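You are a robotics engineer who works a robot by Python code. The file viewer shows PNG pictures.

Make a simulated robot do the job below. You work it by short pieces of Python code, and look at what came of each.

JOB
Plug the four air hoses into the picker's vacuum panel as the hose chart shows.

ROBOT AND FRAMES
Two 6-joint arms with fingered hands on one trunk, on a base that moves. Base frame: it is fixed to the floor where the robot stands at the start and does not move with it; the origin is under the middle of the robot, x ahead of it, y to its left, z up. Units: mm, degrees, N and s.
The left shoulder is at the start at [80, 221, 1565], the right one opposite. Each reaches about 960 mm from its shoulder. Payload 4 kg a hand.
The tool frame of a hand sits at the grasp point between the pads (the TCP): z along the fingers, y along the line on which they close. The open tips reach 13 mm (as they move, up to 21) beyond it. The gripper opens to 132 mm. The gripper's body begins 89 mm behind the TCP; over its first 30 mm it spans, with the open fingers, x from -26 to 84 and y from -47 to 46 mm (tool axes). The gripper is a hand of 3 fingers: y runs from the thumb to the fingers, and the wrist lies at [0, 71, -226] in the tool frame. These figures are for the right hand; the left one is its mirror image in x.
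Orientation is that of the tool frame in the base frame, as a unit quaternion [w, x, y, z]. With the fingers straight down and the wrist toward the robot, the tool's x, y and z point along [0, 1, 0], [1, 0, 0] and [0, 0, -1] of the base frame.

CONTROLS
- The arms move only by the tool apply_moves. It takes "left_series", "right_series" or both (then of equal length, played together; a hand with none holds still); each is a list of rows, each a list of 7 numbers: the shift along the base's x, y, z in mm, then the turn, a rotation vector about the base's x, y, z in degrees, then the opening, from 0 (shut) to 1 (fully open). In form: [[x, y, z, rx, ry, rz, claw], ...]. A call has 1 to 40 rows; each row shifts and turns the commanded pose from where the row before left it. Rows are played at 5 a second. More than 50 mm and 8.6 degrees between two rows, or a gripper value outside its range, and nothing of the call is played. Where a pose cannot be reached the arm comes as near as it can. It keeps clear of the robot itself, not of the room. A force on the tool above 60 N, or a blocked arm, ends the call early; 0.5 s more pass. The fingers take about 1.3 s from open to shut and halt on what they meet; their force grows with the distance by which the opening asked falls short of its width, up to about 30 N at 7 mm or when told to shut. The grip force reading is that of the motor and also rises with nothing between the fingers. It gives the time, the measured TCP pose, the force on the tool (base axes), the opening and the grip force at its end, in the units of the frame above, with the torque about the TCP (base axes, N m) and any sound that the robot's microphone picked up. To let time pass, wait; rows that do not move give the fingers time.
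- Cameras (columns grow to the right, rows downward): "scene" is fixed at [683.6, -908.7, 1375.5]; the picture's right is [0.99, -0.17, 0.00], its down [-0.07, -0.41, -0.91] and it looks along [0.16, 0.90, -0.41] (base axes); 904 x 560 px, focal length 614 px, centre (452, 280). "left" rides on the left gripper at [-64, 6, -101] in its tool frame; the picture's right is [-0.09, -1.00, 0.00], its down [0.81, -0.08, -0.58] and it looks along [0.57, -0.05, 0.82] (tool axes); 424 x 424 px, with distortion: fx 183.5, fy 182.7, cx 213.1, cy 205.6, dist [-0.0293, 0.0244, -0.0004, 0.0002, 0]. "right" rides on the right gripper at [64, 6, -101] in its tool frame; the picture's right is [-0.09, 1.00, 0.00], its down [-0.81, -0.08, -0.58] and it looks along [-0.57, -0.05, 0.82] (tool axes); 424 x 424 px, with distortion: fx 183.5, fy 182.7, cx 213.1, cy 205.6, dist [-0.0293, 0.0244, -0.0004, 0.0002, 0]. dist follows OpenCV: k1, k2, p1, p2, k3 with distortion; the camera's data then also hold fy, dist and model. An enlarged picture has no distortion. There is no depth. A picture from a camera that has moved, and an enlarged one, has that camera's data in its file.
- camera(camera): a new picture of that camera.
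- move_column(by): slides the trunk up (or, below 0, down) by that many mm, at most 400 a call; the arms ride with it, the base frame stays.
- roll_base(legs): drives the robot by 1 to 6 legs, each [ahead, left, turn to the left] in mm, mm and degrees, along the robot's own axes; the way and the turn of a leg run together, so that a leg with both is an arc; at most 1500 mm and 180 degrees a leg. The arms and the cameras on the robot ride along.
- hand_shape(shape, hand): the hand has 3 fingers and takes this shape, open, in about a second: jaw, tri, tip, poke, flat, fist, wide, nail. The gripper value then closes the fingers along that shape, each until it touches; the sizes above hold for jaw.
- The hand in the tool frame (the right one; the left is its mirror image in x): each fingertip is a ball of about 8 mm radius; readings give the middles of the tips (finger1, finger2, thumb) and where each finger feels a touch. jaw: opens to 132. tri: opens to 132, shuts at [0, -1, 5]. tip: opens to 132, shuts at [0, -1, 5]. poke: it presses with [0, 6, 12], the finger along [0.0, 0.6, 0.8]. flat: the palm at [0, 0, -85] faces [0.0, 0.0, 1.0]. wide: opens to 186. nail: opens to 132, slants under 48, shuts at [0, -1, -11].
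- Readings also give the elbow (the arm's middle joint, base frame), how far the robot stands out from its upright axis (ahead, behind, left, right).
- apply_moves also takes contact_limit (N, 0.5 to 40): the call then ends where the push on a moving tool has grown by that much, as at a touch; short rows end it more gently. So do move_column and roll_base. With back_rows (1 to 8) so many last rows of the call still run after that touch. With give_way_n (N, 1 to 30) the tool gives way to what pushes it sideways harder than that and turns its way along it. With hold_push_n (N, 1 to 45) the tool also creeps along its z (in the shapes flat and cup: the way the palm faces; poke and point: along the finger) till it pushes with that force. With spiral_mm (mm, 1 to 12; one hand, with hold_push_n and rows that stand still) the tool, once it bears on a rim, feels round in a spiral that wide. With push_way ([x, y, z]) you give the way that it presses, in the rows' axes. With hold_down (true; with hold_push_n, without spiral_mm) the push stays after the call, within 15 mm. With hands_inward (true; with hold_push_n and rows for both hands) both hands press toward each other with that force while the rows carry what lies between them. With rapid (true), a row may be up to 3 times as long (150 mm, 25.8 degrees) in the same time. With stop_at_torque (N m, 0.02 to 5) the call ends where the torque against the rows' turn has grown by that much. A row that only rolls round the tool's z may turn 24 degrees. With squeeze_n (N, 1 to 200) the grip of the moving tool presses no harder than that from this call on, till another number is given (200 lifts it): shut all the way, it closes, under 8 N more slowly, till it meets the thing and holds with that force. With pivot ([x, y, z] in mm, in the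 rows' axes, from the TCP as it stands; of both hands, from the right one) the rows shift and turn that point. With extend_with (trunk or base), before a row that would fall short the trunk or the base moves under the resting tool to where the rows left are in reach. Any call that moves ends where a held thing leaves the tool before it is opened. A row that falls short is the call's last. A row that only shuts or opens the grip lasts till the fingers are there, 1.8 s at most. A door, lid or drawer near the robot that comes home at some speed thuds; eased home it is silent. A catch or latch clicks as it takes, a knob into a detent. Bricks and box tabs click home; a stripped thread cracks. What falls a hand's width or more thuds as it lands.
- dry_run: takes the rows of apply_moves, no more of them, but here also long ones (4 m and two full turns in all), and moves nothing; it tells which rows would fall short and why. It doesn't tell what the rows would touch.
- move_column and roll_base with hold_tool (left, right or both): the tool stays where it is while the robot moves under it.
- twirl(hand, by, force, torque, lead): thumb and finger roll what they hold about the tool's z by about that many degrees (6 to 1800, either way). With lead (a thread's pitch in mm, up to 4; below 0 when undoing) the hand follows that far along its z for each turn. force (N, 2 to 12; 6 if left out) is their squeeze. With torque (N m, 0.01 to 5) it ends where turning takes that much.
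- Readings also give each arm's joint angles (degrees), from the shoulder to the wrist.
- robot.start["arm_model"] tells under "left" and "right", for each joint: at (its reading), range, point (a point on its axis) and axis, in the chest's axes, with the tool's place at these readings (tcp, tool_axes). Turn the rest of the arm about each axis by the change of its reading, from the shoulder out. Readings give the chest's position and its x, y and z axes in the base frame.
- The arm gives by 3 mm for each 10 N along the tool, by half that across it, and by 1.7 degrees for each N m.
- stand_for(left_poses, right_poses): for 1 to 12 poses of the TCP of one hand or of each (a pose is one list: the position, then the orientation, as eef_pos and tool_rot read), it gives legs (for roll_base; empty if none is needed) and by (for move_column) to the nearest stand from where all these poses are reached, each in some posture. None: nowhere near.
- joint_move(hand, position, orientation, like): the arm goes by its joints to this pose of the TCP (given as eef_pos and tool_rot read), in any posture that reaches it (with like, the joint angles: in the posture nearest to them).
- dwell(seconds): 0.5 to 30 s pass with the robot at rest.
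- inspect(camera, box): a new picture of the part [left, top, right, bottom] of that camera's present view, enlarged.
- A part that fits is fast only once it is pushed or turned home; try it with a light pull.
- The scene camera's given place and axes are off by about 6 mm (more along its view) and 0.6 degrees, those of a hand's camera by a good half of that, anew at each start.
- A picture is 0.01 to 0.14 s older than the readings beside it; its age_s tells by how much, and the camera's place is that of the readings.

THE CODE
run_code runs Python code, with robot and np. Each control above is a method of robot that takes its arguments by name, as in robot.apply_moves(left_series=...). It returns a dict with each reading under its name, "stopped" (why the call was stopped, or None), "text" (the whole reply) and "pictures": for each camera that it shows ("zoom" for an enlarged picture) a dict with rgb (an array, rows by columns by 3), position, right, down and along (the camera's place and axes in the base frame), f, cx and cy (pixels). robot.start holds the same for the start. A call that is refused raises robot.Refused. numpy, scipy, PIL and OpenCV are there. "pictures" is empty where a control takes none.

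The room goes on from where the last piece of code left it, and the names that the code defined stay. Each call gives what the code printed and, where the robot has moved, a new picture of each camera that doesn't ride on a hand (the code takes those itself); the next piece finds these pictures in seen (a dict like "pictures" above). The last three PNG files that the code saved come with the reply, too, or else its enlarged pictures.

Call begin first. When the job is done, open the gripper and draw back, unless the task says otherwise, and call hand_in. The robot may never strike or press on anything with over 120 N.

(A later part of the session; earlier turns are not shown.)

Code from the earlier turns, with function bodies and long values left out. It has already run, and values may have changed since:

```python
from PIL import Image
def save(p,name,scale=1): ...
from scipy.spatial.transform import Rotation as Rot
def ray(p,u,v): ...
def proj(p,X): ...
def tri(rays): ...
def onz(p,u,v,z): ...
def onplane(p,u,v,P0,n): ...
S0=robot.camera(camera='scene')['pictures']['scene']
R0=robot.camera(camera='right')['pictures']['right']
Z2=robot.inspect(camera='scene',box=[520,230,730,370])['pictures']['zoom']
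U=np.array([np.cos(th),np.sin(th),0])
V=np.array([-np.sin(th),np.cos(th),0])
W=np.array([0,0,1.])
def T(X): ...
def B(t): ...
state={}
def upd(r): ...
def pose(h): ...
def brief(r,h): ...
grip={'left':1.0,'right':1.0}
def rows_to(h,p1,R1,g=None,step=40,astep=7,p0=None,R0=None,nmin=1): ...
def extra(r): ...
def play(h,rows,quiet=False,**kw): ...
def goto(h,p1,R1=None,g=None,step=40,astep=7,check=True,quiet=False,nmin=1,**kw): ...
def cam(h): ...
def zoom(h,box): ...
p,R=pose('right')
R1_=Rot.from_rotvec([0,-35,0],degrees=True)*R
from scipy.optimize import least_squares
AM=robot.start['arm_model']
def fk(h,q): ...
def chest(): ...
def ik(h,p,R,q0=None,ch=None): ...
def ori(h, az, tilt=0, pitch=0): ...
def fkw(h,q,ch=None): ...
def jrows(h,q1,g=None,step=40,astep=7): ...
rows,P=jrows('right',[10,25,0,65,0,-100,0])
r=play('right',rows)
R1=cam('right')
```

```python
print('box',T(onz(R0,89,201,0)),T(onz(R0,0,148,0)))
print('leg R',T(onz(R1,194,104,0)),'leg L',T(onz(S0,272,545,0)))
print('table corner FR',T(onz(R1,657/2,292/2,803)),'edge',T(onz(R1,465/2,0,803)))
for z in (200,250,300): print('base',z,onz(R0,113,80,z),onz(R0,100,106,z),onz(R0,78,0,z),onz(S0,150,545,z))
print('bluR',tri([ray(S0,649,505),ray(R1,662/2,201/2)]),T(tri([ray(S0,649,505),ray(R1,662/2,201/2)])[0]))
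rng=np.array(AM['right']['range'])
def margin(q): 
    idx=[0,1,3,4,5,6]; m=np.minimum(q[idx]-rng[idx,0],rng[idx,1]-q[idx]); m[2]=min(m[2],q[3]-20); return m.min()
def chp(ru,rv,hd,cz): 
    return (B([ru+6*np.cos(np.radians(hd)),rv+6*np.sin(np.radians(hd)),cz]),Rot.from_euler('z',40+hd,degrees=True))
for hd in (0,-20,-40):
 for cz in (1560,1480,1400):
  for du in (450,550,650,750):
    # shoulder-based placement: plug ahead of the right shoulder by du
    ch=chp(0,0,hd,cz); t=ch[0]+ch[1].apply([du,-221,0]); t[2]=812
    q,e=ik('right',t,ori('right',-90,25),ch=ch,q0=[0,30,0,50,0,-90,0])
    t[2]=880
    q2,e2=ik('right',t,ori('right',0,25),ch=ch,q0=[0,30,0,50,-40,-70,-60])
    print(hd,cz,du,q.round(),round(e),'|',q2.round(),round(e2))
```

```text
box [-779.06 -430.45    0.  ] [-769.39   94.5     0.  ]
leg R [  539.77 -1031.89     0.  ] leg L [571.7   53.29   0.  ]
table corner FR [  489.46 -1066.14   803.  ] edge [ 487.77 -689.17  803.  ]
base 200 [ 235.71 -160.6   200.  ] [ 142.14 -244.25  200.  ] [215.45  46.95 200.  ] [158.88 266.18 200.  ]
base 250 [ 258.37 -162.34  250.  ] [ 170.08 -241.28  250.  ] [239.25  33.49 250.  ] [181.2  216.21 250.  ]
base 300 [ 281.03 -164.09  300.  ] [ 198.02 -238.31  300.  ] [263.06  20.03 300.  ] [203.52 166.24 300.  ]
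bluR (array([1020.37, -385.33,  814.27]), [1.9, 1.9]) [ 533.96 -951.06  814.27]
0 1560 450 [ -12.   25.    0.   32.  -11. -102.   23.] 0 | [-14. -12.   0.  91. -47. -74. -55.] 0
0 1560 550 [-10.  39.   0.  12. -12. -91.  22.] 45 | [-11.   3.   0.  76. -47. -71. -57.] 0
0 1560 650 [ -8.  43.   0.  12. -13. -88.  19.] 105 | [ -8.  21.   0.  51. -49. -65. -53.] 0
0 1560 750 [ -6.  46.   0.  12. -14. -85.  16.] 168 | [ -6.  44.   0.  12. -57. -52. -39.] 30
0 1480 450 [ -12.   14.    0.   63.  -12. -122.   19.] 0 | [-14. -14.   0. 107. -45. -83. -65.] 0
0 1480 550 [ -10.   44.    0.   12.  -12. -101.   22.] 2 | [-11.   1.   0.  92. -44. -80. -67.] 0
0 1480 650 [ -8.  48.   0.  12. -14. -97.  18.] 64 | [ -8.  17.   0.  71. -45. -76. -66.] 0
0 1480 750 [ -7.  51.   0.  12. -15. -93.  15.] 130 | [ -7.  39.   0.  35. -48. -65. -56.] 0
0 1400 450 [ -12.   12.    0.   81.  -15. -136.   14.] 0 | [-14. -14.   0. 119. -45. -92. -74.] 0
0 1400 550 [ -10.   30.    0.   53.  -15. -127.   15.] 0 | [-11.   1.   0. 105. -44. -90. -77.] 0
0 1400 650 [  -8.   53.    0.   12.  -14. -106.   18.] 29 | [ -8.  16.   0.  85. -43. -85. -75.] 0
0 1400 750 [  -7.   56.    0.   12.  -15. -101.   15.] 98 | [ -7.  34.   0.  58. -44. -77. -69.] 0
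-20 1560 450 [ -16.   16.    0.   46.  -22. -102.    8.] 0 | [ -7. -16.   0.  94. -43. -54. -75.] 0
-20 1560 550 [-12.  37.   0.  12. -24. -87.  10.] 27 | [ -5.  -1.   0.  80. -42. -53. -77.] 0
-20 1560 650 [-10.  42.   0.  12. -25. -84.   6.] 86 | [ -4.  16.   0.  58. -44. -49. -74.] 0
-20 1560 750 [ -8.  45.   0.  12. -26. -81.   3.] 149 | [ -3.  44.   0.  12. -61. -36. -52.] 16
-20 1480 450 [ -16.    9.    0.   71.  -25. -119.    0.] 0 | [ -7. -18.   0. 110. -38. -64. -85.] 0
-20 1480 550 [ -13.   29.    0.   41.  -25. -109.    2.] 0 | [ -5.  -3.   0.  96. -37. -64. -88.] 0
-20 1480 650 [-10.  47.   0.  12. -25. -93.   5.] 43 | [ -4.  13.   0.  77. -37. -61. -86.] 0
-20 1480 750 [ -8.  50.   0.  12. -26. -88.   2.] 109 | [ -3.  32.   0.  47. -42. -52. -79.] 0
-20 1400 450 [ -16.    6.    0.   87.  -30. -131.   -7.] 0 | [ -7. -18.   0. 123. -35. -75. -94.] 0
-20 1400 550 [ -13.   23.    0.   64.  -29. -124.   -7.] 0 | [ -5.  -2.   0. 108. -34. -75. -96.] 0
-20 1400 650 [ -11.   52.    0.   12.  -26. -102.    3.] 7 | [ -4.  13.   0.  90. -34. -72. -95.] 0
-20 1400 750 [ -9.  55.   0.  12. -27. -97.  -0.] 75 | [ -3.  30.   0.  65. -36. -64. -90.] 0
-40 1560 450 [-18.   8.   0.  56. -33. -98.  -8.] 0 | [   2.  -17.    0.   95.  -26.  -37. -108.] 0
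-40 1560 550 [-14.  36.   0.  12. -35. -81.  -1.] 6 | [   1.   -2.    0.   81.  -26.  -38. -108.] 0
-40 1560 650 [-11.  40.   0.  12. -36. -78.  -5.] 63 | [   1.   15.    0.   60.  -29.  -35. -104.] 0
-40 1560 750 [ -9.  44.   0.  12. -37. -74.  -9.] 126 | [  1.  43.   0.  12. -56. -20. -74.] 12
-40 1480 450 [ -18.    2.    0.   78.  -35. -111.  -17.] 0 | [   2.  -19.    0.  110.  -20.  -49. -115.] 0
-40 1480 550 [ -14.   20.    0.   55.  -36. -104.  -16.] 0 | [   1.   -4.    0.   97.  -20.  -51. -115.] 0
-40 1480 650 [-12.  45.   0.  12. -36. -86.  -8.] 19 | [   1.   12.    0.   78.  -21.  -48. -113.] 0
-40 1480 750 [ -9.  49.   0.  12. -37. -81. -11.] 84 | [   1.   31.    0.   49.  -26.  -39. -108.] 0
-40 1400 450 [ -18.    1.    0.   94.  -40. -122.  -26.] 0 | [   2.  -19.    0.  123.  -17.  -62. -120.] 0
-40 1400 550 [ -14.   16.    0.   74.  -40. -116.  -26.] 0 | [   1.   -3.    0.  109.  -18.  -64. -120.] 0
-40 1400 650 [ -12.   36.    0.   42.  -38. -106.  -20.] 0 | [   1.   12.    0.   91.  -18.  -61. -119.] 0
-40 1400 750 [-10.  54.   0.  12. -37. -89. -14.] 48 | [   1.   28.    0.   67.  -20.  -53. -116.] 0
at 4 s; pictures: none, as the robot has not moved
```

```python
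def ori2(h,az,tilt,front=False):
    return ori(h,az+180,-tilt) if front else ori(h,az,tilt)
def ikall(h,p,R,ch):
    out=[]
    for q0 in ([0,30,0,50,0,-90,0],[0,30,0,50,0,-40,150],[0,30,0,50,0,-40,-150],[0,30,0,50,-40,-70,-60],[0,30,0,50,40,-70,60],[0,30,0,50,90,30,0],[0,30,0,50,-90,30,0]):
        q,e=ik(h,p,R,q0=q0,ch=ch); q=(q+180)%360-180
        if e<1 and q[3]>12 and not any(np.abs(q-o).max()<2 for o in out): out.append(q)
    return sorted(out,key=lambda q:-margin(q))
for h,front in (('left',False),('right',True)):
  print(h,front)
  for hd in (0,-20):
   for cz in (1500,1380):
    for du,dv in ((550,0),(550,-150),(700,0),(700,-150)):
      ch=chp(0,0,hd,cz); t=ch[0]+ch[1].apply([du,dv+(221 if h=='left' else -221),0]); t[2]=812
      a=ikall(h,t,ori2(h,-90,25,front),ch); t[2]=880
      b=ikall(h,t,ori2(h,0,25,front),ch)
      print(hd,cz,du,dv,[x.round() for x in a],'|',[x.round() for x in b[:1]])
```

```text
left False
0 1500 550 0 [array([  13.,    8.,    0.,   68., -140.,   45.,  -25.]), array([ 13.,   8.,   0.,  68.,  40., -45., 155.])] | [array([-11.,   1.,   0.,  88., -45., -78., -65.])]
0 1500 550 -150 [array([  -8.,    7.,    0.,   69., -156.,   35.,    2.]), array([  -8.,    7.,    0.,   69.,   24.,  -35., -178.])] | [array([-30.,   9.,   0.,  78., 134.,  91., 130.])]
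0 1500 700 0 [] | [array([ -8.,  27.,   0.,  52., -47., -69., -60.])]
0 1500 700 -150 [] | [array([-23.,  38.,   0.,  33., -48., -74., -43.])]
0 1380 550 0 [array([  13.,    5.,    0.,   92., -149.,   63.,  -10.]), array([ 13.,   5.,   0.,  92.,  31., -63., 170.])] | [array([-11.,   2.,   0., 107., -44., -92., -79.])]
0 1380 550 -150 [array([  -8.,    4.,    0.,   93.,   17.,  -54., -168.]), array([  -8.,    4.,    0.,   93., -163.,   54.,   13.])] | [array([-30.,  10.,   0.,  98., 132., 105., 115.])]
0 1380 700 0 [array([  10.,   31.,    0.,   55., -147.,   51.,  -14.]), array([ 10.,  31.,   0.,  55.,  33., -51., 166.])] | [array([ -8.,  25.,   0.,  76., -43., -84., -75.])]
0 1380 700 -150 [array([  -6.,   29.,    0.,   57., -158.,   45.,    5.]), array([  -6.,   29.,    0.,   57.,   22.,  -45., -175.])] | [array([-23.,  32.,   0.,  65., 134.,  92., 118.])]
-20 1500 550 0 [array([  10.,    3.,    0.,   75., -159.,   35.,    6.]), array([  10.,    3.,    0.,   75.,   21.,  -34., -174.])] | [array([-14.,   7.,   0.,  82., 134.,  94., 132.])]
-20 1500 550 -150 [array([ -13.,    3.,    0.,   74.,   -8.,  -32., -133.]), array([-13.,   3.,   0.,  74., 172.,  32.,  47.])] | [array([-31.,  16.,   0.,  69., 138., 104., 147.])]
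-20 1500 700 0 [array([   7.,   37.,    0.,   22., -144.,   17.,   -8.]), array([  7.,  37.,   0.,  22.,  36., -17., 172.])] | [array([-10.,  36.,   0.,  36., -47., -81., -39.])]
-20 1500 700 -150 [array([  -9.,   39.,    0.,   17.,   -9.,  -11., -133.]), array([ -9.,  39.,   0.,  17., 171.,  11.,  47.])] | []
-20 1380 550 0 [array([  10.,   -0.,    0.,   98.,   15.,  -54., -164.]), array([  10.,   -0.,    0.,   98., -165.,   54.,   16.])] | [array([-14.,   7.,   0., 101., 132., 107., 117.])]
-20 1380 550 -150 [array([ -13.,    0.,    0.,   97.,   -5.,  -52., -137.]), array([-13.,   0.,   0.,  97., 175.,  52.,  43.])] | [array([-31.,  16.,   0.,  89., 132., 118., 132.])]
-20 1380 700 0 [array([   7.,   24.,    0.,   66.,   14.,  -46., -164.]), array([   7.,   24.,    0.,   66., -166.,   46.,   16.])] | [array([-10.,  31.,   0.,  66., 134.,  97., 123.])]
-20 1380 700 -150 [array([  -9.,   25.,    0.,   65.,   -2.,  -44., -141.]), array([ -9.,  25.,   0.,  65., 178.,  44.,  39.])] | [array([-24.,  40.,   0.,  50., 135., 103., 138.])]
right True
0 1500 550 0 [array([-13.,   8.,   0.,  68., 140.,  45.,  25.]), array([ -13.,    8.,    0.,   68.,  -40.,  -45., -155.])] | [array([ 11.,   1.,   0.,  88.,  45., -78.,  65.])]
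0 1500 550 -150 [array([  8.,   7.,   0.,  69., 156.,  35.,  -2.]), array([  8.,   7.,   0.,  69., -24., -35., 178.])] | [array([  30.,    9.,    0.,   78., -134.,   91., -130.])]
0 1500 700 0 [] | [array([  8.,  27.,   0.,  52.,  47., -69.,  60.])]
0 1500 700 -150 [] | [array([ 23.,  38.,   0.,  33.,  48., -74.,  43.])]
0 1380 550 0 [array([-13.,   5.,   0.,  92., 149.,  63.,  10.]), array([ -13.,    5.,    0.,   92.,  -31.,  -63., -170.])] | [array([  11.,    2.,    0.,  107., -136.,   92., -101.])]
0 1380 550 -150 [array([  8.,   4.,   0.,  93., -17., -54., 167.]), array([  8.,   4.,   0.,  93., 163.,  54., -13.])] | [array([  30.,   10.,    0.,   97., -132.,  105., -115.])]
0 1380 700 0 [array([-10.,  31.,   0.,  55., 147.,  51.,  13.]), array([ -10.,   31.,    0.,   55.,  -33.,  -51., -167.])] | [array([  8.,  25.,   0.,  76.,  43., -84.,  75.])]
0 1380 700 -150 [array([  6.,  29.,   0.,  57., 158.,  45.,  -5.]), array([  6.,  29.,   0.,  57., -22., -45., 175.])] | [array([  23.,   32.,    0.,   65., -134.,   92., -118.])]
-20 1500 550 0 [array([-10.,   3.,   0.,  75., 159.,  34.,  -6.]), array([-10.,   3.,   0.,  75., -21., -34., 174.])] | [array([  14.,    7.,    0.,   82., -134.,   94., -132.])]
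-20 1500 550 -150 [array([ 13.,   3.,   0.,  74.,   8., -32., 133.]), array([  13.,    3.,    0.,   74., -172.,   32.,  -47.])] | [array([  31.,   16.,    0.,   69., -138.,  104., -147.])]
-20 1500 700 0 [array([ -7.,  37.,   0.,  22., 144.,  17.,   9.]), array([  -7.,   37.,    0.,   22.,  -36.,  -17., -172.])] | [array([ 10.,  36.,   0.,  36.,  47., -81.,  39.])]
-20 1500 700 -150 [array([  9.,  40.,   0.,  17.,  10., -11., 133.]), array([   9.,   40.,    0.,   16., -170.,   11.,  -47.])] | []
-20 1380 550 0 [array([-10.,  -0.,   0.,  98., -15., -54., 164.]), array([-10.,  -0.,   0.,  98., 165.,  54., -16.])] | [array([  14.,    7.,    0.,  101., -132.,  107., -117.])]
-20 1380 550 -150 [array([ 13.,   0.,   0.,  97.,   5., -52., 137.]), array([  13.,    0.,    0.,   97., -175.,   52.,  -43.])] | [array([  31.,   16.,    0.,   89., -132.,  118., -132.])]
-20 1380 700 0 [array([ -7.,  24.,   0.,  66., -14., -46., 164.]), array([ -7.,  24.,   0.,  66., 166.,  46., -16.])] | [array([  10.,   31.,    0.,   66., -134.,   97., -123.])]
-20 1380 700 -150 [array([  9.,  25.,   0.,  65.,   3., -44., 141.]), array([   9.,   25.,    0.,   65., -177.,   44.,  -39.])] | [array([  24.,   40.,    0.,   50., -135.,  103., -138.])]
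at 4 s; pictures: none, as the robot has not moved
```

```python
def basepose():
    x,y,hd=state['robot x, y, heading']; t=T([x,y,0]); return t[0],t[1],hd-40
def drive(u,v,hd,**kw):
    # straight shift, then turn
    bu,bv,bh=basepose(); a=np.radians(bh); du,dv=u-bu,v-bv
    legs=[]
    if np.hypot(du,dv)>3: legs.append([float(du*np.cos(a)+dv*np.sin(a)),float(-du*np.sin(a)+dv*np.cos(a)),0])
    if abs(hd-bh)>1: legs.append([0,0,float(hd-bh)])
    r=upd(robot.roll_base(legs=legs,**kw)); print('base',np.round(basepose(),1),r['stopped'],extra(r)); return r
r=upd(robot.roll_base(legs=[[0,0,40]])); print(basepose(),extra(r))
drive(60,-480,0)
for h in('left','right'): brief(state,h)
save(cam('left'),'a.png',2);save(cam('right'),'b.png',2)
```

```text
(np.float64(-1.9257124848071832), np.float64(-1.5171128586422775), -0.6000000000000014) []
base [  59.1 -498.7   -0.6] None []
left T [ 770.32 -283.61 1054.6 ] F [ 1.15 -0.18 -0.4 ] tq [-0.03 -0.03  0.  ] w 132.0 ff 0.0 stop None J [-0.1, 32.9, 0.0, 66.4, 0.0, -110.6, 0.2]
right T [ 709.98 -826.28  976.5 ] F [0.21 0.09 0.1 ] tq [-0.04  0.02 -0.01] w 131.9 ff 0.1 stop None J [10.3, 23.1, 0.0, 68.9, 0.1, -101.5, -0.6]
at 10 s; pictures: scene, a.png, b.png
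```

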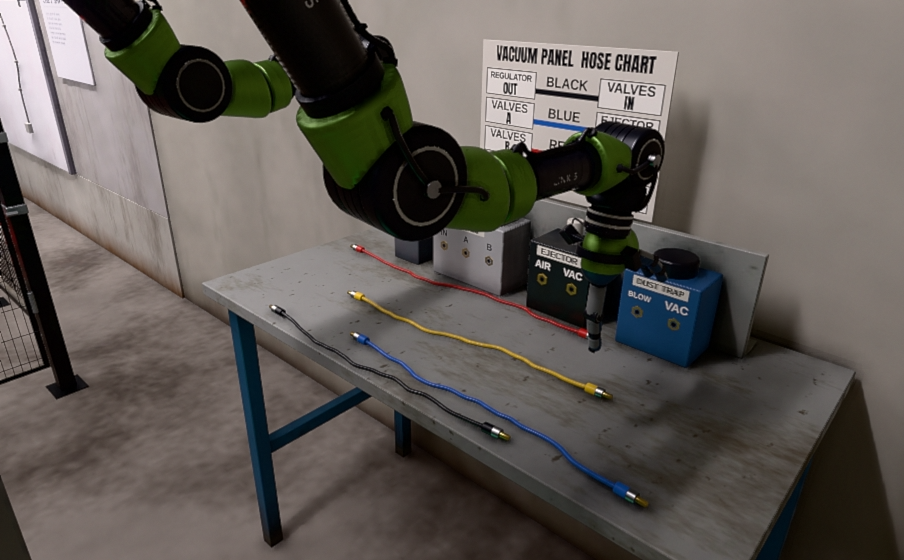

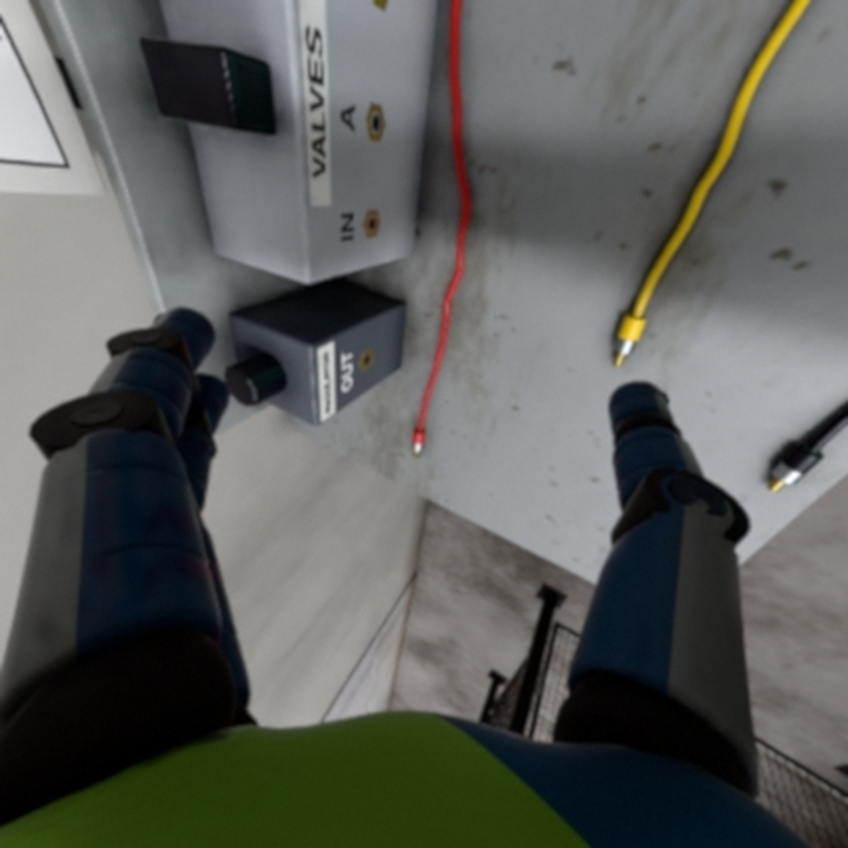

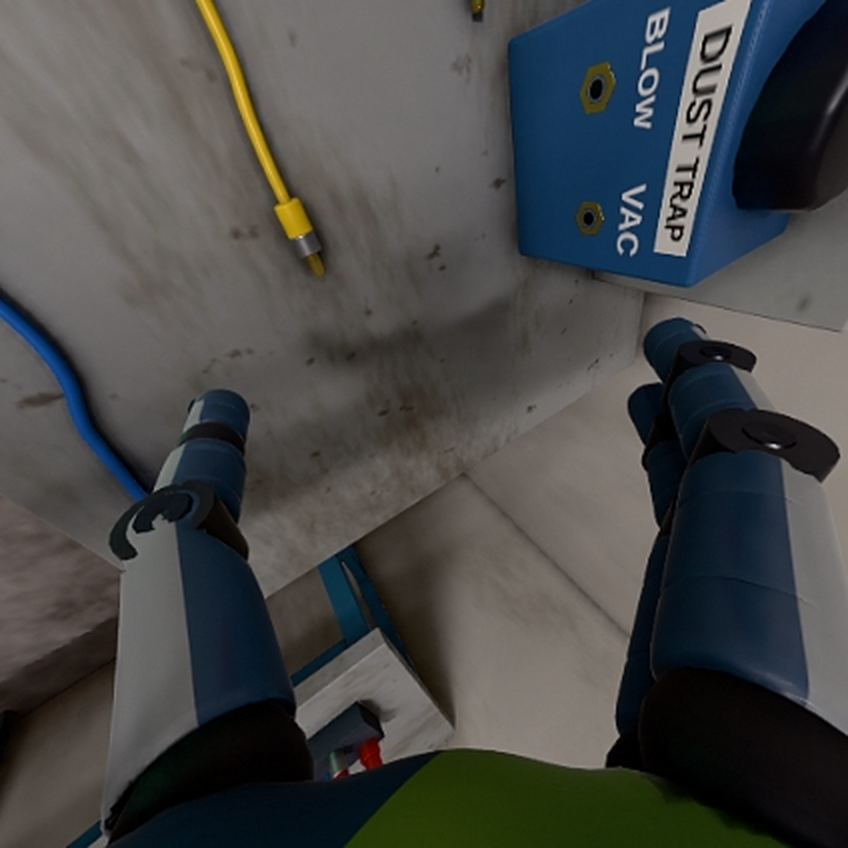

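```python
def still(h,g,n=1,**kw): return play(h,[[0,0,0,0,0,0,float(g)]]*n,**kw)
def tile(ims,name,cols=2,h=None):
    ims=[Image.fromarray(np.asarray(i['rgb'] if isinstance(i,dict) else i).astype(np.uint8)) for i in ims]
    if h: ims=[i.resize((int(i.width*h/i.height),h),Image.LANCZOS) for i in ims]
    w=max(i.width for i in ims);hh=max(i.height for i in ims);rows=(len(ims)+cols-1)//cols
    o=Image.new('RGB',(w*cols,hh*rows))
    for k,i in enumerate(ims): o.paste(i,((k%cols)*w,(k//cols)*hh))
    o.save(name)
A=[];Bb=[]
for sh in ('jaw','tri','tip','nail'):
    upd(robot.hand_shape(shape=sh,hand='right'))
    r=still('right',0.15,quiet=True); print(sh,r['right_grip_width'],r['right_fingertips'])
    A.append(cam('right'))
    c=proj(S0,pose('right')[0]); Bb.append(zoom('scene',[c[0]-90,c[1]-75,c[0]+70,c[1]+35]))
tile(A,'a.png'); tile(Bb,'b.png',h=400)
```

```text
jaw 18.1 [[13.3, 16.3, 5.3], [-11.6, 16.8, 4.9], [0.6, -16.5, 2.8]]
tri 21.3 [[12.3, 17.8, 3.9], [-11.7, 17.9, 4.3], [-0.1, -19.0, 3.9]]
tip 17.9 [[12.6, 14.9, 3.2], [-11.8, 15.4, 4.2], [0.2, -12.5, 1.8]]
nail 18.0 [[11.3, 17.2, -10.6], [-11.7, 16.3, -11.3], [-0.5, -17.0, -12.1]]
at 24 s; pictures: scene, a.png, b.png
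```

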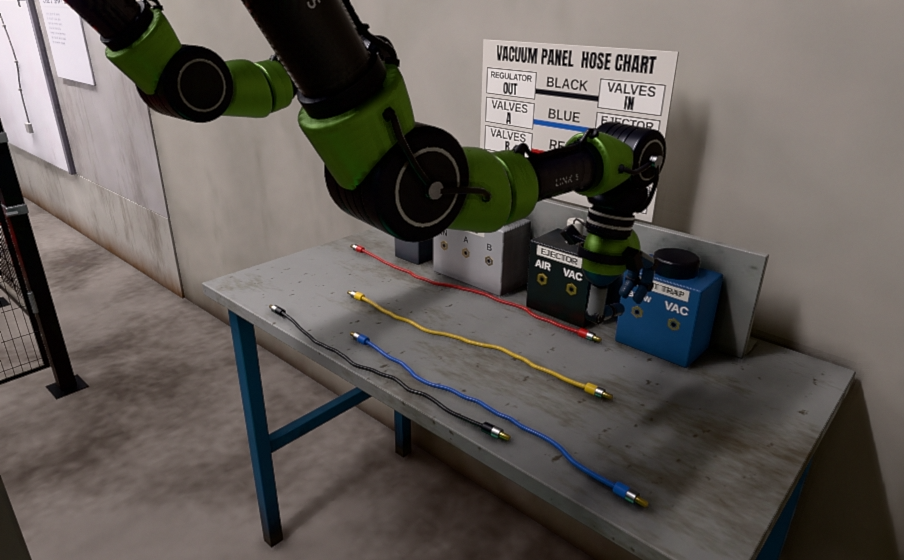

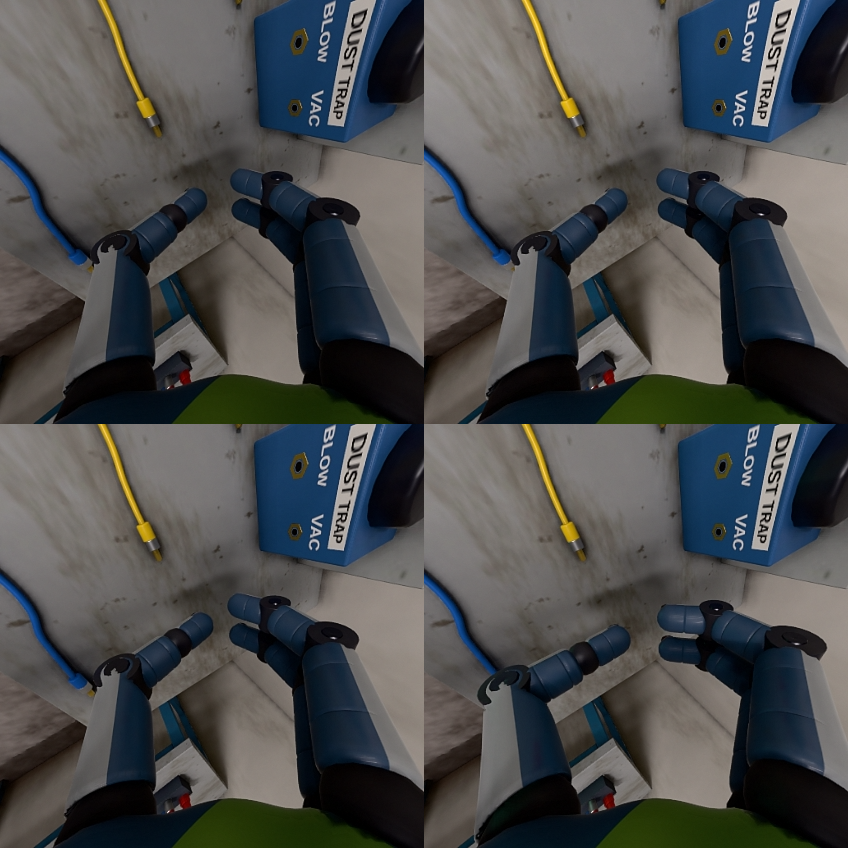

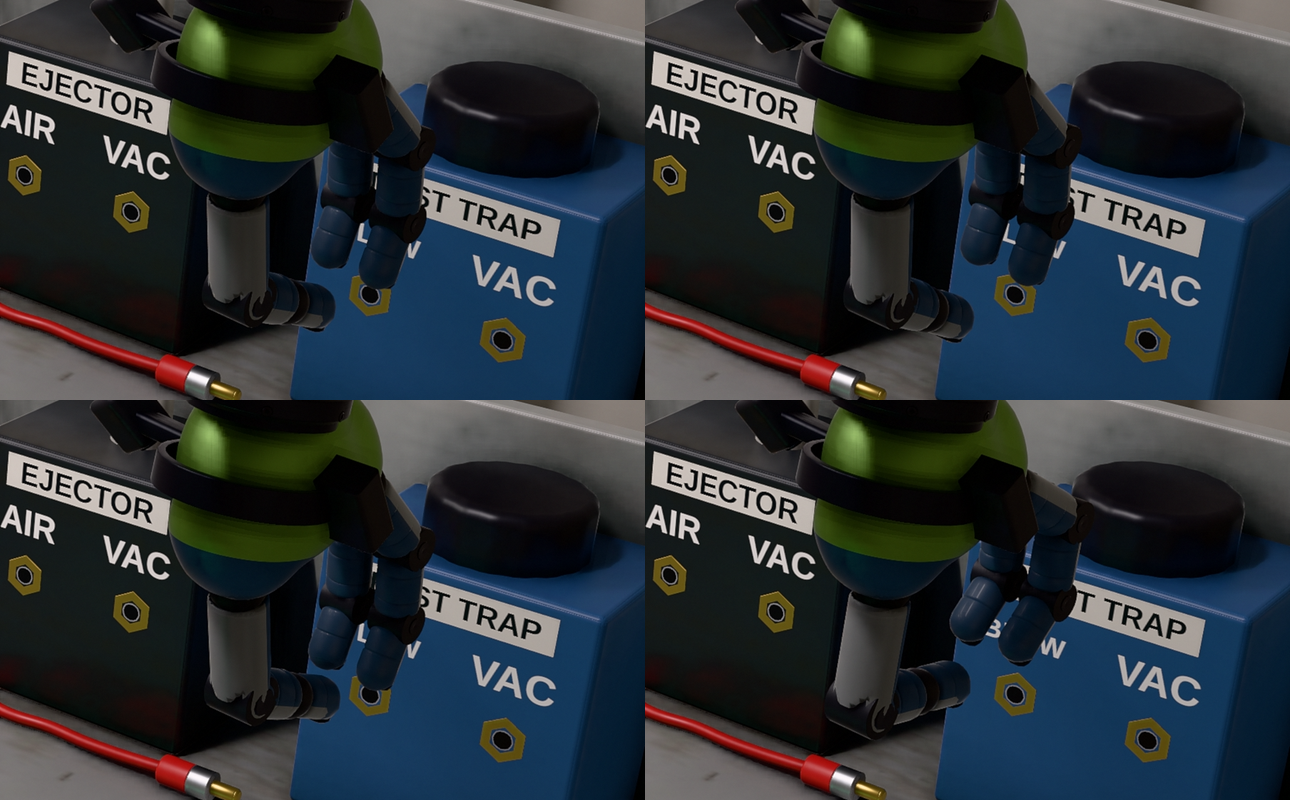

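```python
upd(robot.hand_shape(shape='jaw',hand='right')); grip['right']=1.0
Za=zoom('right',[115,85,185,155]); save(Za,'a.png',2)
Zb=zoom('right',[260,20,340,130]); save(Zb,'b.png',2)
Zc=zoom('scene',[560,365,640,415]); save(Zc,'c.png')
for z in (Za,Zb,Zc): print({k:(v if k!='rgb' else v.shape) for k,v in z.items()})
```

```text
{'position': array([1004.8, -146.2, 1067.1]), 'right': array([0.79, 0.35, 0.5 ]), 'down': array([ 0.1 , -0.88,  0.46]), 'along': array([ 0.6 , -0.32, -0.73]), 'f': 1094.1, 'cx': 590.9, 'cy': 727.8, 'age_s': 0.045, 'rgb': (424, 424, 3)}
{'position': array([1004.8, -146.2, 1067.1]), 'right': array([0.79, 0.35, 0.5 ]), 'down': array([ 0.1 , -0.88,  0.46]), 'along': array([ 0.6 , -0.32, -0.73]), 'f': 705.3, 'cx': -124.0, 'cy': 717.3, 'age_s': 0.045, 'rgb': (424, 424, 3)}
{'position': array([ 683.6, -908.7, 1375.5]), 'right': array([ 0.99, -0.17,  0.  ]), 'down': array([-0.07, -0.41, -0.91]), 'along': array([ 0.16,  0.9 , -0.41]), 'f': 6878.1, 'cx': -1205.6, 'cy': -952.0, 'age_s': 0.061, 'rgb': (560, 904, 3)}
at 25 s; pictures: scene, a.png, b.png, c.png
```

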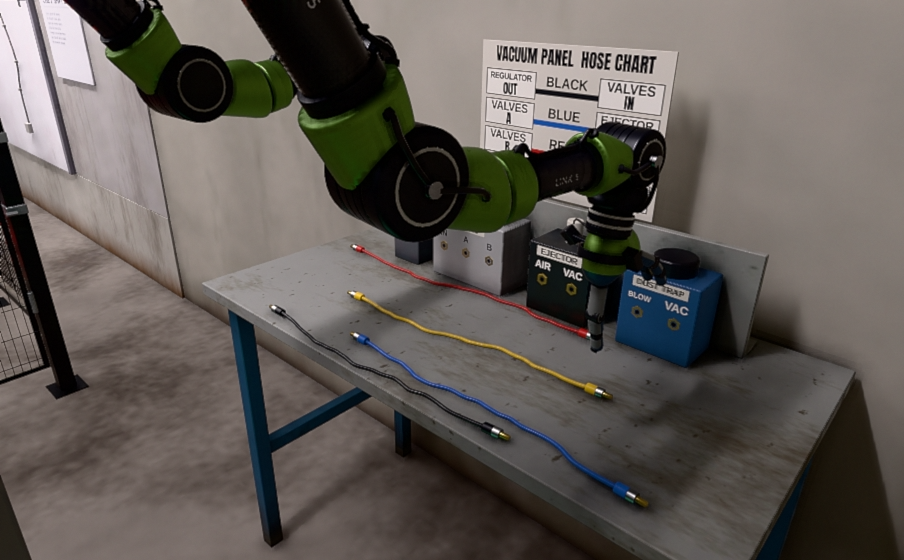

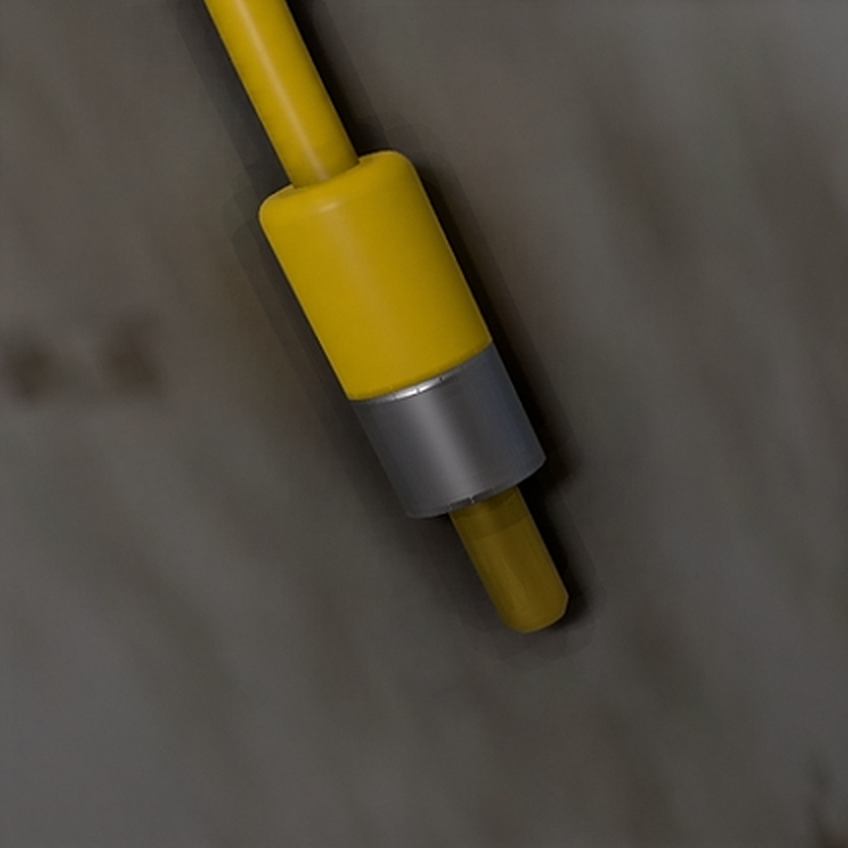

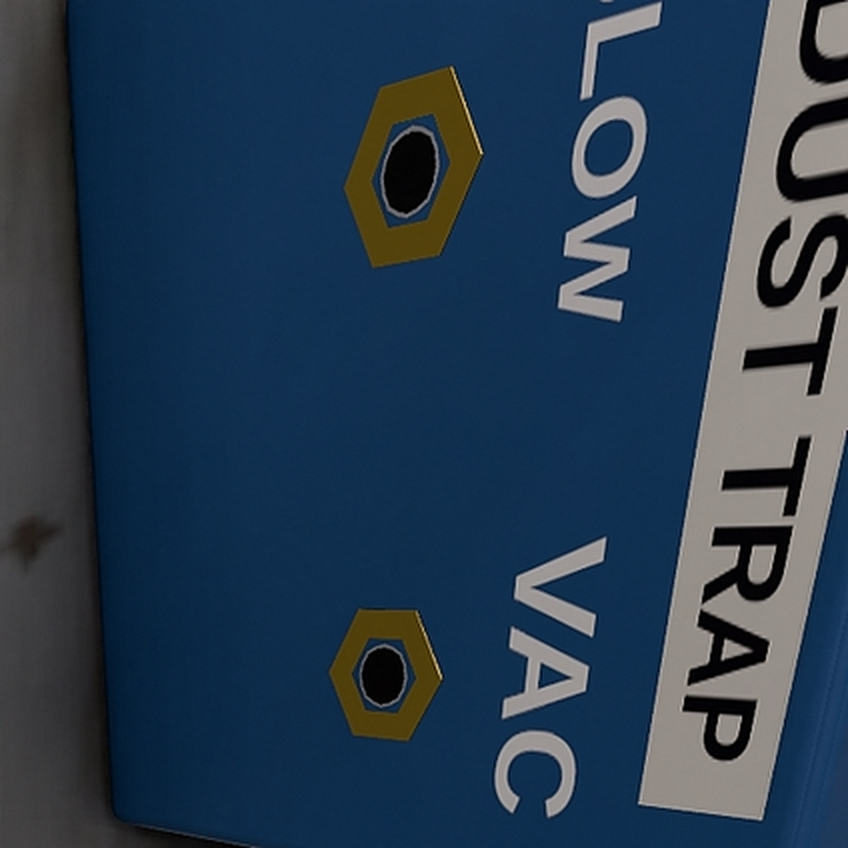

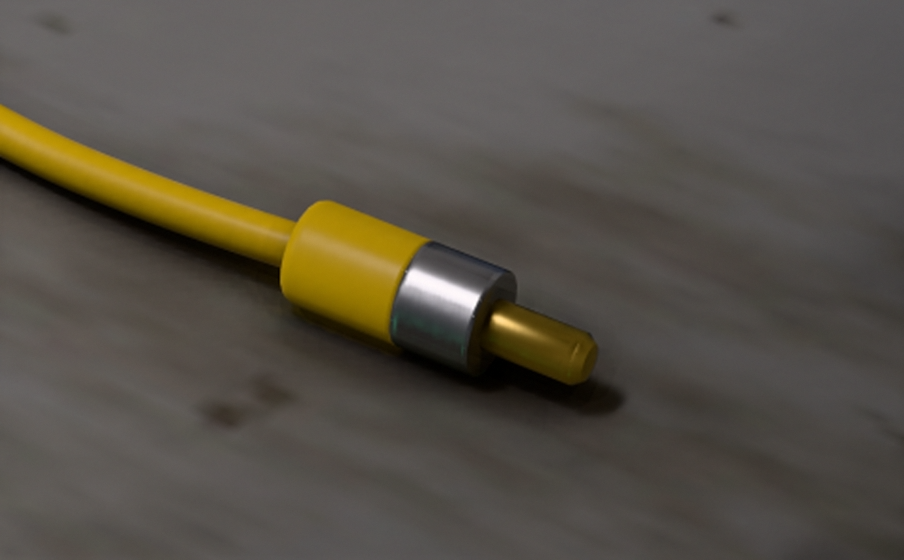

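```python
tip,e=tri([ray(Za,543/2,617/2),ray(Zc,587,359)]);print('tip',T(tip),e)
rear,e=tri([ray(Za,330/2,180/2),ray(Zc,305,245)]);print('rear',T(rear),e)
zc=tip[2]
for z in (808,812,816):
    P=lambda u,v: onz(Za,u/2,v/2,z)
    a,b,c,d,t,pl,pr=P(256,204),P(405,143),P(408,516),P(547,460),P(543,617),P(482,580),P(548,545)
    print(z,'dia',np.linalg.norm(a-b),np.linalg.norm(c-d),'len',np.linalg.norm((a+b-c-d)/2),'pin',np.linalg.norm(t-(c+d)/2),'pin dia',np.linalg.norm(pl-pr),T(t))
Rr=cam('right')
print(T(tri([ray(Zb,411/2,171/2),ray(Z2,500,327)])[0]),T(tri([ray(Zb,383/2,676/2),ray(Z2,646,378)])[0]))
a=onplane(Zb,411/2,129/2,B([898,0,0]),U);b=onplane(Zb,411/2,213/2,B([898,0,0]),U);print('hole',np.linalg.norm(a-b))
```

```text
tip [ 720.17 -816.37  812.11] [8.8, 8.8]
rear [ 719.17 -772.58  810.82] [8.5, 8.5]
808 dia 16.091915302099963 16.34129335974739 len 30.911678297846183 pin 14.597566621141942 pin dia 8.337624965557833 [ 726.38 -825.    808.  ]
812 dia 15.84348743174715 16.089015577273397 len 30.434462114166568 pin 14.37220858762392 pin dia 8.208908254395228 [ 725.6  -823.96  812.  ]
816 dia 15.595059561394317 15.8367377947994 len 29.95724593048693 pin 14.146850554105608 pin dia 8.080191543232784 [ 724.82 -822.92  816.  ]
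[ 881.22 -770.08  887.06] [ 880.96 -834.85  885.24]
hole 9.43379564386797
at 25 s; pictures: none, as the robot has not moved
```

```python
import time
def rm(a,deg):
    a=np.asarray(a,float);a=a/np.linalg.norm(a);t=np.radians(deg);K=np.array([[0,-a[2],a[1]],[a[2],0,-a[0]],[-a[1],a[0],0]])
    return np.eye(3)+np.sin(t)*K+(1-np.cos(t))*K@K
KM={}
for h in('left','right'):
    m=AM[h]; pts=[np.array(x) for x in m['point']]; ax=[np.array(x) for x in m['axis']]; p=np.array(m['tcp']);R=np.array(m['tool_axes']).T
    for i in (6,5,4,3,1,0):
        r=rm(ax[i],-m['at'][i]);c=pts[i]
        p=c+r@(p-c);R=r@R
        for j in range(i+1,7): pts[j]=c+r@(pts[j]-c); ax[j]=r@ax[j]
    KM[h]=dict(pts=pts,ax=ax,p=p,R=R,wt=R.T@(pts[5]-p))
    print(h,np.array(pts),np.array(ax),KM[h]['wt'])
def aik(h,p,R,ch):
    k=KM[h];cp,cR=ch; cR=cR.as_matrix() if hasattr(cR,'as_matrix') else cR; R=R.as_matrix() if hasattr(R,'as_matrix') else R
    pl=cR.T@(p-cp);Rl=cR.T@R; w=pl+Rl@k['wt']; s=k['pts'][1]; d=w-s
    yaw=np.degrees(np.arctan2(d[1],d[0])); q0=yaw*np.sign(k['ax'][0][2])
    r=np.hypot(d[0],d[1]); e=k['pts'][3]-s; f=k['pts'][5]-k['pts'][3]
    L1=np.hypot(e[0],e[2]);L2=np.hypot(f[0],f[2]);a1=np.arctan2(e[2],e[0]);a2=np.arctan2(f[2],f[0])
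    D=np.hypot(r,d[2]); c=(D*D-L1*L1-L2*L2)/(2*L1*L2)
    if abs(c)>1: return []
    b=np.arccos(c); t1=np.arctan2(d[2],r)-np.arctan2(L2*np.sin(b),L1+L2*np.cos(b))
    q1=np.degrees(t1-a1); q3=np.degrees(b-(a2-a1))
    M=(rm(k['ax'][0],q0)@rm(k['ax'][1],q1+q3)).T@Rl@k['R'].T
    x=k['ax'][4]/np.linalg.norm(k['ax'][4]);y=k['ax'][5]-x*(x@k['ax'][5]);y/=np.linalg.norm(y);F=np.c_[x,y,np.cross(x,y)]
    N=F.T@M@F; sg=np.sign(k['ax'][6]@x); out=[]
    for s_ in(-1,1):
        q5=s_*np.arccos(np.clip(N[0,0],-1,1)); q4=np.arctan2(s_*N[1,0],-s_*N[2,0]); q6=np.arctan2(s_*N[0,1],s_*N[0,2])
        out.append(np.array([q0,q1,0,q3,np.degrees(q4),np.degrees(q5),sg*np.degrees(q6)]))
    return out
for h in('left','right'): print(aik(h,*pose(h),chest()),ik(h,*pose(h))[0])
```

```text
left [[  73.7   221.    104.  ]
 [  74.1   221.      0.4 ]
 [  74.59  221.   -112.1 ]
 [ 113.46  220.99 -374.47]
 [  75.99  220.98 -484.07]
 [  76.9   220.96 -716.62]
 [  77.23  220.86 -786.69]] [[-0.  0.  1.]
 [ 0. -1.  0.]
 [ 0.  0.  0.]
 [ 0. -1.  0.]
 [-0.  0.  1.]
 [ 0. -1.  0.]
 [-0.  0.  1.]] [   0.08   70.7  -225.62]
right [[  73.7  -220.7   104.1 ]
 [  74.1  -220.7     0.4 ]
 [  74.56 -220.69 -112.14]
 [ 113.55 -220.7  -374.41]
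 [  76.01 -220.77 -484.02]
 [  76.85 -220.79 -716.53]
 [  77.18 -220.79 -786.49]] [[ 0. -0. -1.]
 [ 0. -1.  0.]
 [ 0.  0.  0.]
 [ 0. -1.  0.]
 [ 0. -0. -1.]
 [ 0. -1.  0.]
 [ 0. -0. -1.]] [  -0.02   70.68 -225.58]
[array([  -0.34,   33.87,    0.  ,   64.3 ,    0.13, -109.77,    0.39]), array([  -0.34,   33.87,    0.  ,   64.3 , -179.87,  109.77, -179.61])] [  -0.34   33.87    0.     64.3     0.13 -109.77    0.39]
[array([  10.31,   24.1 ,    0.  ,   67.07,    0.04, -100.87,   -0.64]), array([  10.31,   24.1 ,    0.  ,   67.07, -179.96,  100.87,  179.36])] [  10.33   24.1     0.     67.07    0.03 -100.87   -0.66]
at 25 s; pictures: none, as the robot has not moved
```

```python
def marg(q):
    return min(100-abs(q[0]),q[1]+40,(q[3]-22)*0.8,160-abs(q[4]),115-abs(q[5]),abs(q[5])-8,(170-abs(q[6])))
def chm(ru,rv,hd,cz):
    return (B([ru+6*np.cos(np.radians(hd)),rv+6*np.sin(np.radians(hd)),cz]),rm([0,0,1],40+hd))
def elbowz(h,q,cz):
    e=KM[h]['pts'][3]-KM[h]['pts'][1]; return cz+(rm([0,-1,0],q[1])@e)[2]
def search(h,poses,umax=200,top=3,hds=range(-40,41,10),czs=range(1280,1581,50),vs=range(-1100,200,50),us=None):
    P=[(B(t),ori(h,az,tl).as_matrix()) for t,az,tl in poses]; res=[]
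    for ru in (us or range(0,umax+1,50)):
      for rv in vs:
        for hd in hds:
          for cz in czs:
            ch=chm(ru,rv,hd,cz); m=99;qs=[]
            for p,R in P:
                s=aik(h,p,R,ch)
                if not s: m=-99;break
                m=min(m,marg(s[0]));qs.append(s[0])
                if m<0:break
            if m>0: res.append((m-0.05*abs(hd),ru,rv,hd,cz,qs))
    res.sort(key=lambda x:-x[0])
    for x in res[:top]: print(h,round(x[0]),x[1:5],[q[[0,1,3,4,5,6]].round().astype(int).tolist() for q in x[5]])
    if not res: print(h,'none')
    return res
tasks={'redL':((882,-43,812),90,(877,-427,882)),'redR':((780,-690,812),-90,(877,-765,882)),'yelL':((700,-250,812),90,(877,-627,882)),'yelR':((720,-785,812),-90,(877,-830,882)),'bluL':((575,-383,812),90,(877,-366,882)),'bluR':((534,-916,812),-90,(877,-560,882)),'blkL':((550,-194,812),90,(877,-183,882)),'blkR':((527,-710,812),-90,(877,-303,882))}
t0=time.time()
for k in ('redL','yelR'):
    a,az,b=tasks[k]; print(k)
    for h in('left','right'):
        search(h,[(a,az,10),(np.array(a)+[0,0,90],az,10),(b,0,10)],top=2,us=(100,200))
print(time.time()-t0)
```

```text
redL
left none
right 25 (200, -250, 40, 1480) [[5, 21, 56, -23, -41, -129], [5, 18, 76, -18, -57, -137], [39, 8, 86, -40, -87, -85]]
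right 25 (200, -200, 40, 1480) [[10, 16, 64, -18, -42, -137], [10, 14, 82, -14, -57, -143], [45, 8, 86, -39, -83, -90]]
yelR
left 29 (200, -1100, -30, 1530) [[67, -4, 80, 38, -53, 129], [67, -7, 98, 33, -65, 140], [36, 13, 71, -41, -74, -85]]
left 28 (200, -1100, -30, 1580) [[67, 0, 66, 43, -46, 121], [67, -6, 88, 35, -58, 134], [36, 16, 59, -43, -67, -78]]
right 4 (200, -300, 40, 1530) [[80, 30, 32, -31, -90, -29], [80, 21, 63, -33, -109, -41], [78, 33, 41, -36, -46, -105]]
right 3 (200, -400, 40, 1580) [[71, 23, 34, -26, -90, -19], [71, 13, 67, -28, -110, -29], [69, 24, 47, -41, -49, -94]]
1.7013769149780273
at 25 s; pictures: none, as the robot has not moved
```

```python
def baseok(ru,rv,hd):
    a=np.radians(hd)
    for leg in ((540,-1032),(571,53)):
        d=np.array(leg)-[ru,rv]; x=d[0]*np.cos(a)+d[1]*np.sin(a); y=-d[0]*np.sin(a)+d[1]*np.cos(a)
        if np.hypot(max(abs(x)-300,0),max(abs(y)-300,0))<70: return False
    return True
def search(h,poses,top=3,hds=range(-30,31,10),czs=range(1330,1581,25),vs=range(-900,101,50),us=range(0,351,50),quiet=False):
    P=[(B(t),ori(h,az,tl).as_matrix()) for t,az,tl in poses]; res=[]
    for ru in us:
      for rv in vs:
        for hd in hds:
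          if not baseok(ru,rv,hd): continue
          for cz in czs:
            ch=chm(ru,rv,hd,cz); m=99;qs=[]
            for p,R in P:
                s=aik(h,p,R,ch)
                if not s: m=-99;break
                m=min(m,marg(s[0]));qs.append(s[0])
                if m<0:break
            if m>0: res.append((min(m,22)-0.05*abs(hd)-ru*0.01,ru,rv,hd,cz,qs))
    res.sort(key=lambda x:-x[0])
    for x in res[:top]: print(' ',h,round(x[0]),x[1:5],[q[[0,1,3,4,5,6]].round().astype(int).tolist() for q in x[5]])
    if not res: print(' ',h,'none')
    return res
for k,(a,az,b) in tasks.items():
    print(k)
    for h in('left','right'):
        search(h,[(a,az,10),(np.array(a)+[0,0,30],az,10),(b,0,10)],top=1,czs=range(1380,1581,50),hds=range(-30,31,15))
```

```text
redL
  left 7 (350, -500, -30, 1530) [[62, 27, 37, -27, -96, -24], [62, 23, 49, -28, -103, -27], [4, -6, 94, -40, -98, -63]]
  right 20 (150, -150, 15, 1380) [[-11, 35, 50, -13, -46, -144], [-11, 35, 57, -12, -52, -146], [16, 28, 74, -40, -91, -93]]
redR
  left 16 (300, -650, -30, 1580) [[-4, -10, 76, -28, -31, -123], [-4, -12, 84, -25, -36, -127], [-13, 22, 49, -34, -95, -39]]
  right 9 (300, -300, 30, 1580) [[58, 16, 46, -25, -95, -19], [58, 12, 57, -26, -102, -22], [64, 11, 66, -36, -51, -104]]
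yelL
  left 14 (300, -700, -30, 1580) [[72, 9, 55, -32, -91, -31], [72, 6, 65, -32, -97, -34], [7, 3, 75, -40, -89, -59]]
  right 20 (150, -450, 0, 1380) [[-44, 28, 63, -24, -57, -125], [-44, 28, 68, -23, -62, -128], [-11, 41, 52, -41, -92, -78]]
yelR
  left 15 (200, -800, -15, 1480) [[-9, -5, 89, -11, -45, -147], [-9, -6, 95, -10, -50, -149], [-15, 36, 44, -39, -94, -54]]
  right 13 (350, -350, 30, 1580) [[73, 3, 62, -33, -92, -33], [73, 1, 71, -33, -97, -36], [70, 5, 73, -33, -49, -111]]
bluL
  left 13 (200, -800, -30, 1580) [[70, 2, 64, -31, -94, -31], [70, -1, 73, -32, -99, -34], [55, 26, 44, -43, -51, -89]]
  right 20 (150, 50, 0, 1380) [[43, -2, 103, 33, -77, 140], [43, -1, 107, 32, -81, 143], [12, 41, 51, -38, -77, -95]]
bluR
  left 20 (150, -900, 0, 1380) [[-40, -12, 113, -20, -65, -133], [-40, -11, 117, -19, -70, -135], [5, 39, 56, -39, -83, -90]]
  right 19 (300, -350, 0, 1580) [[54, 7, 58, -37, -86, -40], [54, 4, 67, -37, -91, -44], [-10, 17, 57, -42, -77, -65]]
blkL
  left 16 (250, -600, -30, 1580) [[78, -8, 74, -35, -90, -37], [78, -10, 82, -35, -95, -41], [56, 14, 61, -40, -55, -94]]
  right 20 (100, 100, 30, 1380) [[72, -17, 117, 33, -76, 140], [72, -17, 122, 32, -80, 143], [36, 29, 72, -39, -87, -96]]
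blkR
  left 20 (150, -700, 0, 1380) [[-40, -13, 114, -20, -65, -133], [-40, -12, 118, -19, -70, -135], [10, 40, 53, -39, -79, -94]]
  right 19 (250, -200, 15, 1580) [[68, 2, 64, -36, -87, -40], [68, 0, 72, -36, -92, -44], [-4, 20, 53, -41, -82, -58]]
at 25 s; pictures: none, as the robot has not moved
```

```python
q1=[55,-5,0,120,0,-50,0]
rows,P=jrows('left',q1)
print(len(rows),[T(x[0]).round().tolist() for x in P])
d=robot.dry_run(left_series=rows);print(d['text'])
if 'every row' in d['text']:
    r=play('left',rows); print(r['stands out'],r['left_elbow'])
```

```text
19 [[771.0, -286.0, 1054.0], [776.0, -254.0, 1054.0], [778.0, -222.0, 1056.0], [779.0, -189.0, 1060.0], [777.0, -156.0, 1065.0], [772.0, -123.0, 1072.0], [765.0, -91.0, 1080.0], [755.0, -59.0, 1089.0], [742.0, -29.0, 1100.0], [728.0, 1.0, 1112.0], [710.0, 29.0, 1125.0], [691.0, 56.0, 1139.0], [669.0, 80.0, 1155.0], [645.0, 103.0, 1171.0], [619.0, 123.0, 1189.0], [592.0, 141.0, 1207.0], [563.0, 156.0, 1226.0], [533.0, 169.0, 1246.0], [502.0, 178.0, 1267.0], [470.0, 184.0, 1288.0]]
every row is in reach
left fingertips at the last pose, as now bent (base frame): [[254.0, 431.0, 1362.0], [230.0, 429.0, 1362.0], [239.0, 468.0, 1218.0]]
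left T [ 469.65  182.13 1291.2 ] F [-0.68  0.44  0.7 ] tq [ 0.02 -0.01 -0.03] w 132.0 ff 0.0 stop None J [55.3, -5.3, 0.0, 121.0, 0.2, -50.3, -0.1]
[732.0, 290.0, 717.0, 361.0] [289.0, -120.3, 1190.5]
at 29 s; pictures: scene
```

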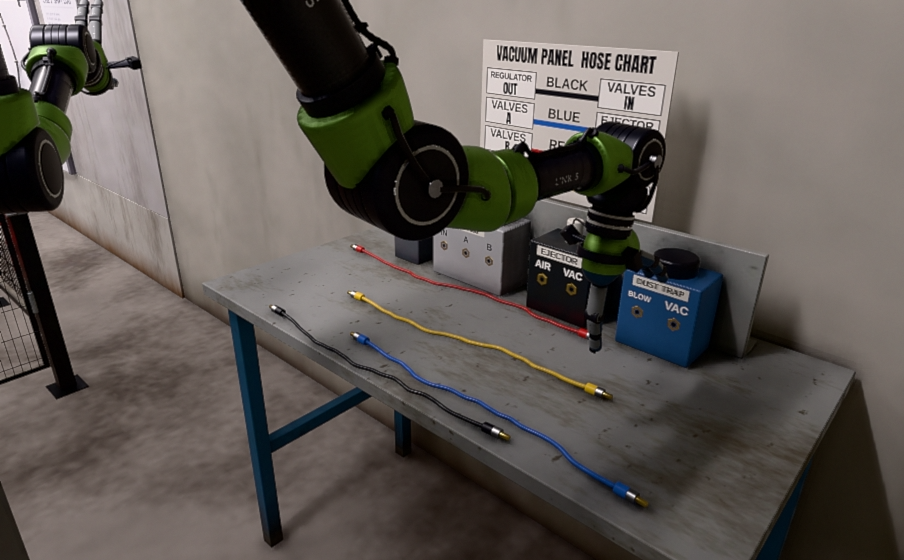

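```python
def jgoto(h,p,R,g=None,dry=False,**kw):
    s=aik(h,np.asarray(p,float),R,chest()); assert s,'no ik'
    rows,P=jrows(h,s[0],g)
    print('q',s[0].round(),'path',[T(x[0]).round().astype(int).tolist() for x in P[::max(1,len(P)//6)]])
    d=robot.dry_run(**{h+'_series':rows[:40]})
    if 'every row' not in d['text']: print(d['text']); raise RuntimeError('short')
    if dry: return
    while rows:
        r=play(h,rows[:40],**kw); rows=rows[40:]
        if r['stopped']: break
    return r
jgoto('right',B([720,-700,960]),ori('right',0,20))
V1=cam('right'); save(V1,'a.png',2)
```

```text
q [-11.  22.   0.  64. -44. -79. -67.] path [[711, -827, 977], [719, -810, 974], [725, -793, 972], [729, -775, 969], [731, -757, 967], [730, -741, 964], [728, -725, 962], [724, -712, 960], [720, -700, 960]]
right T [ 719.97 -698.63  960.  ] F [ 1.43 -0.16  0.  ] tq [-0.03 -0.02  0.  ] w 131.6 ff 0.0 stop None J [-10.7, 21.4, 0.0, 65.5, -43.7, -79.7, -66.9]
at 34 s; pictures: scene, a.png
```

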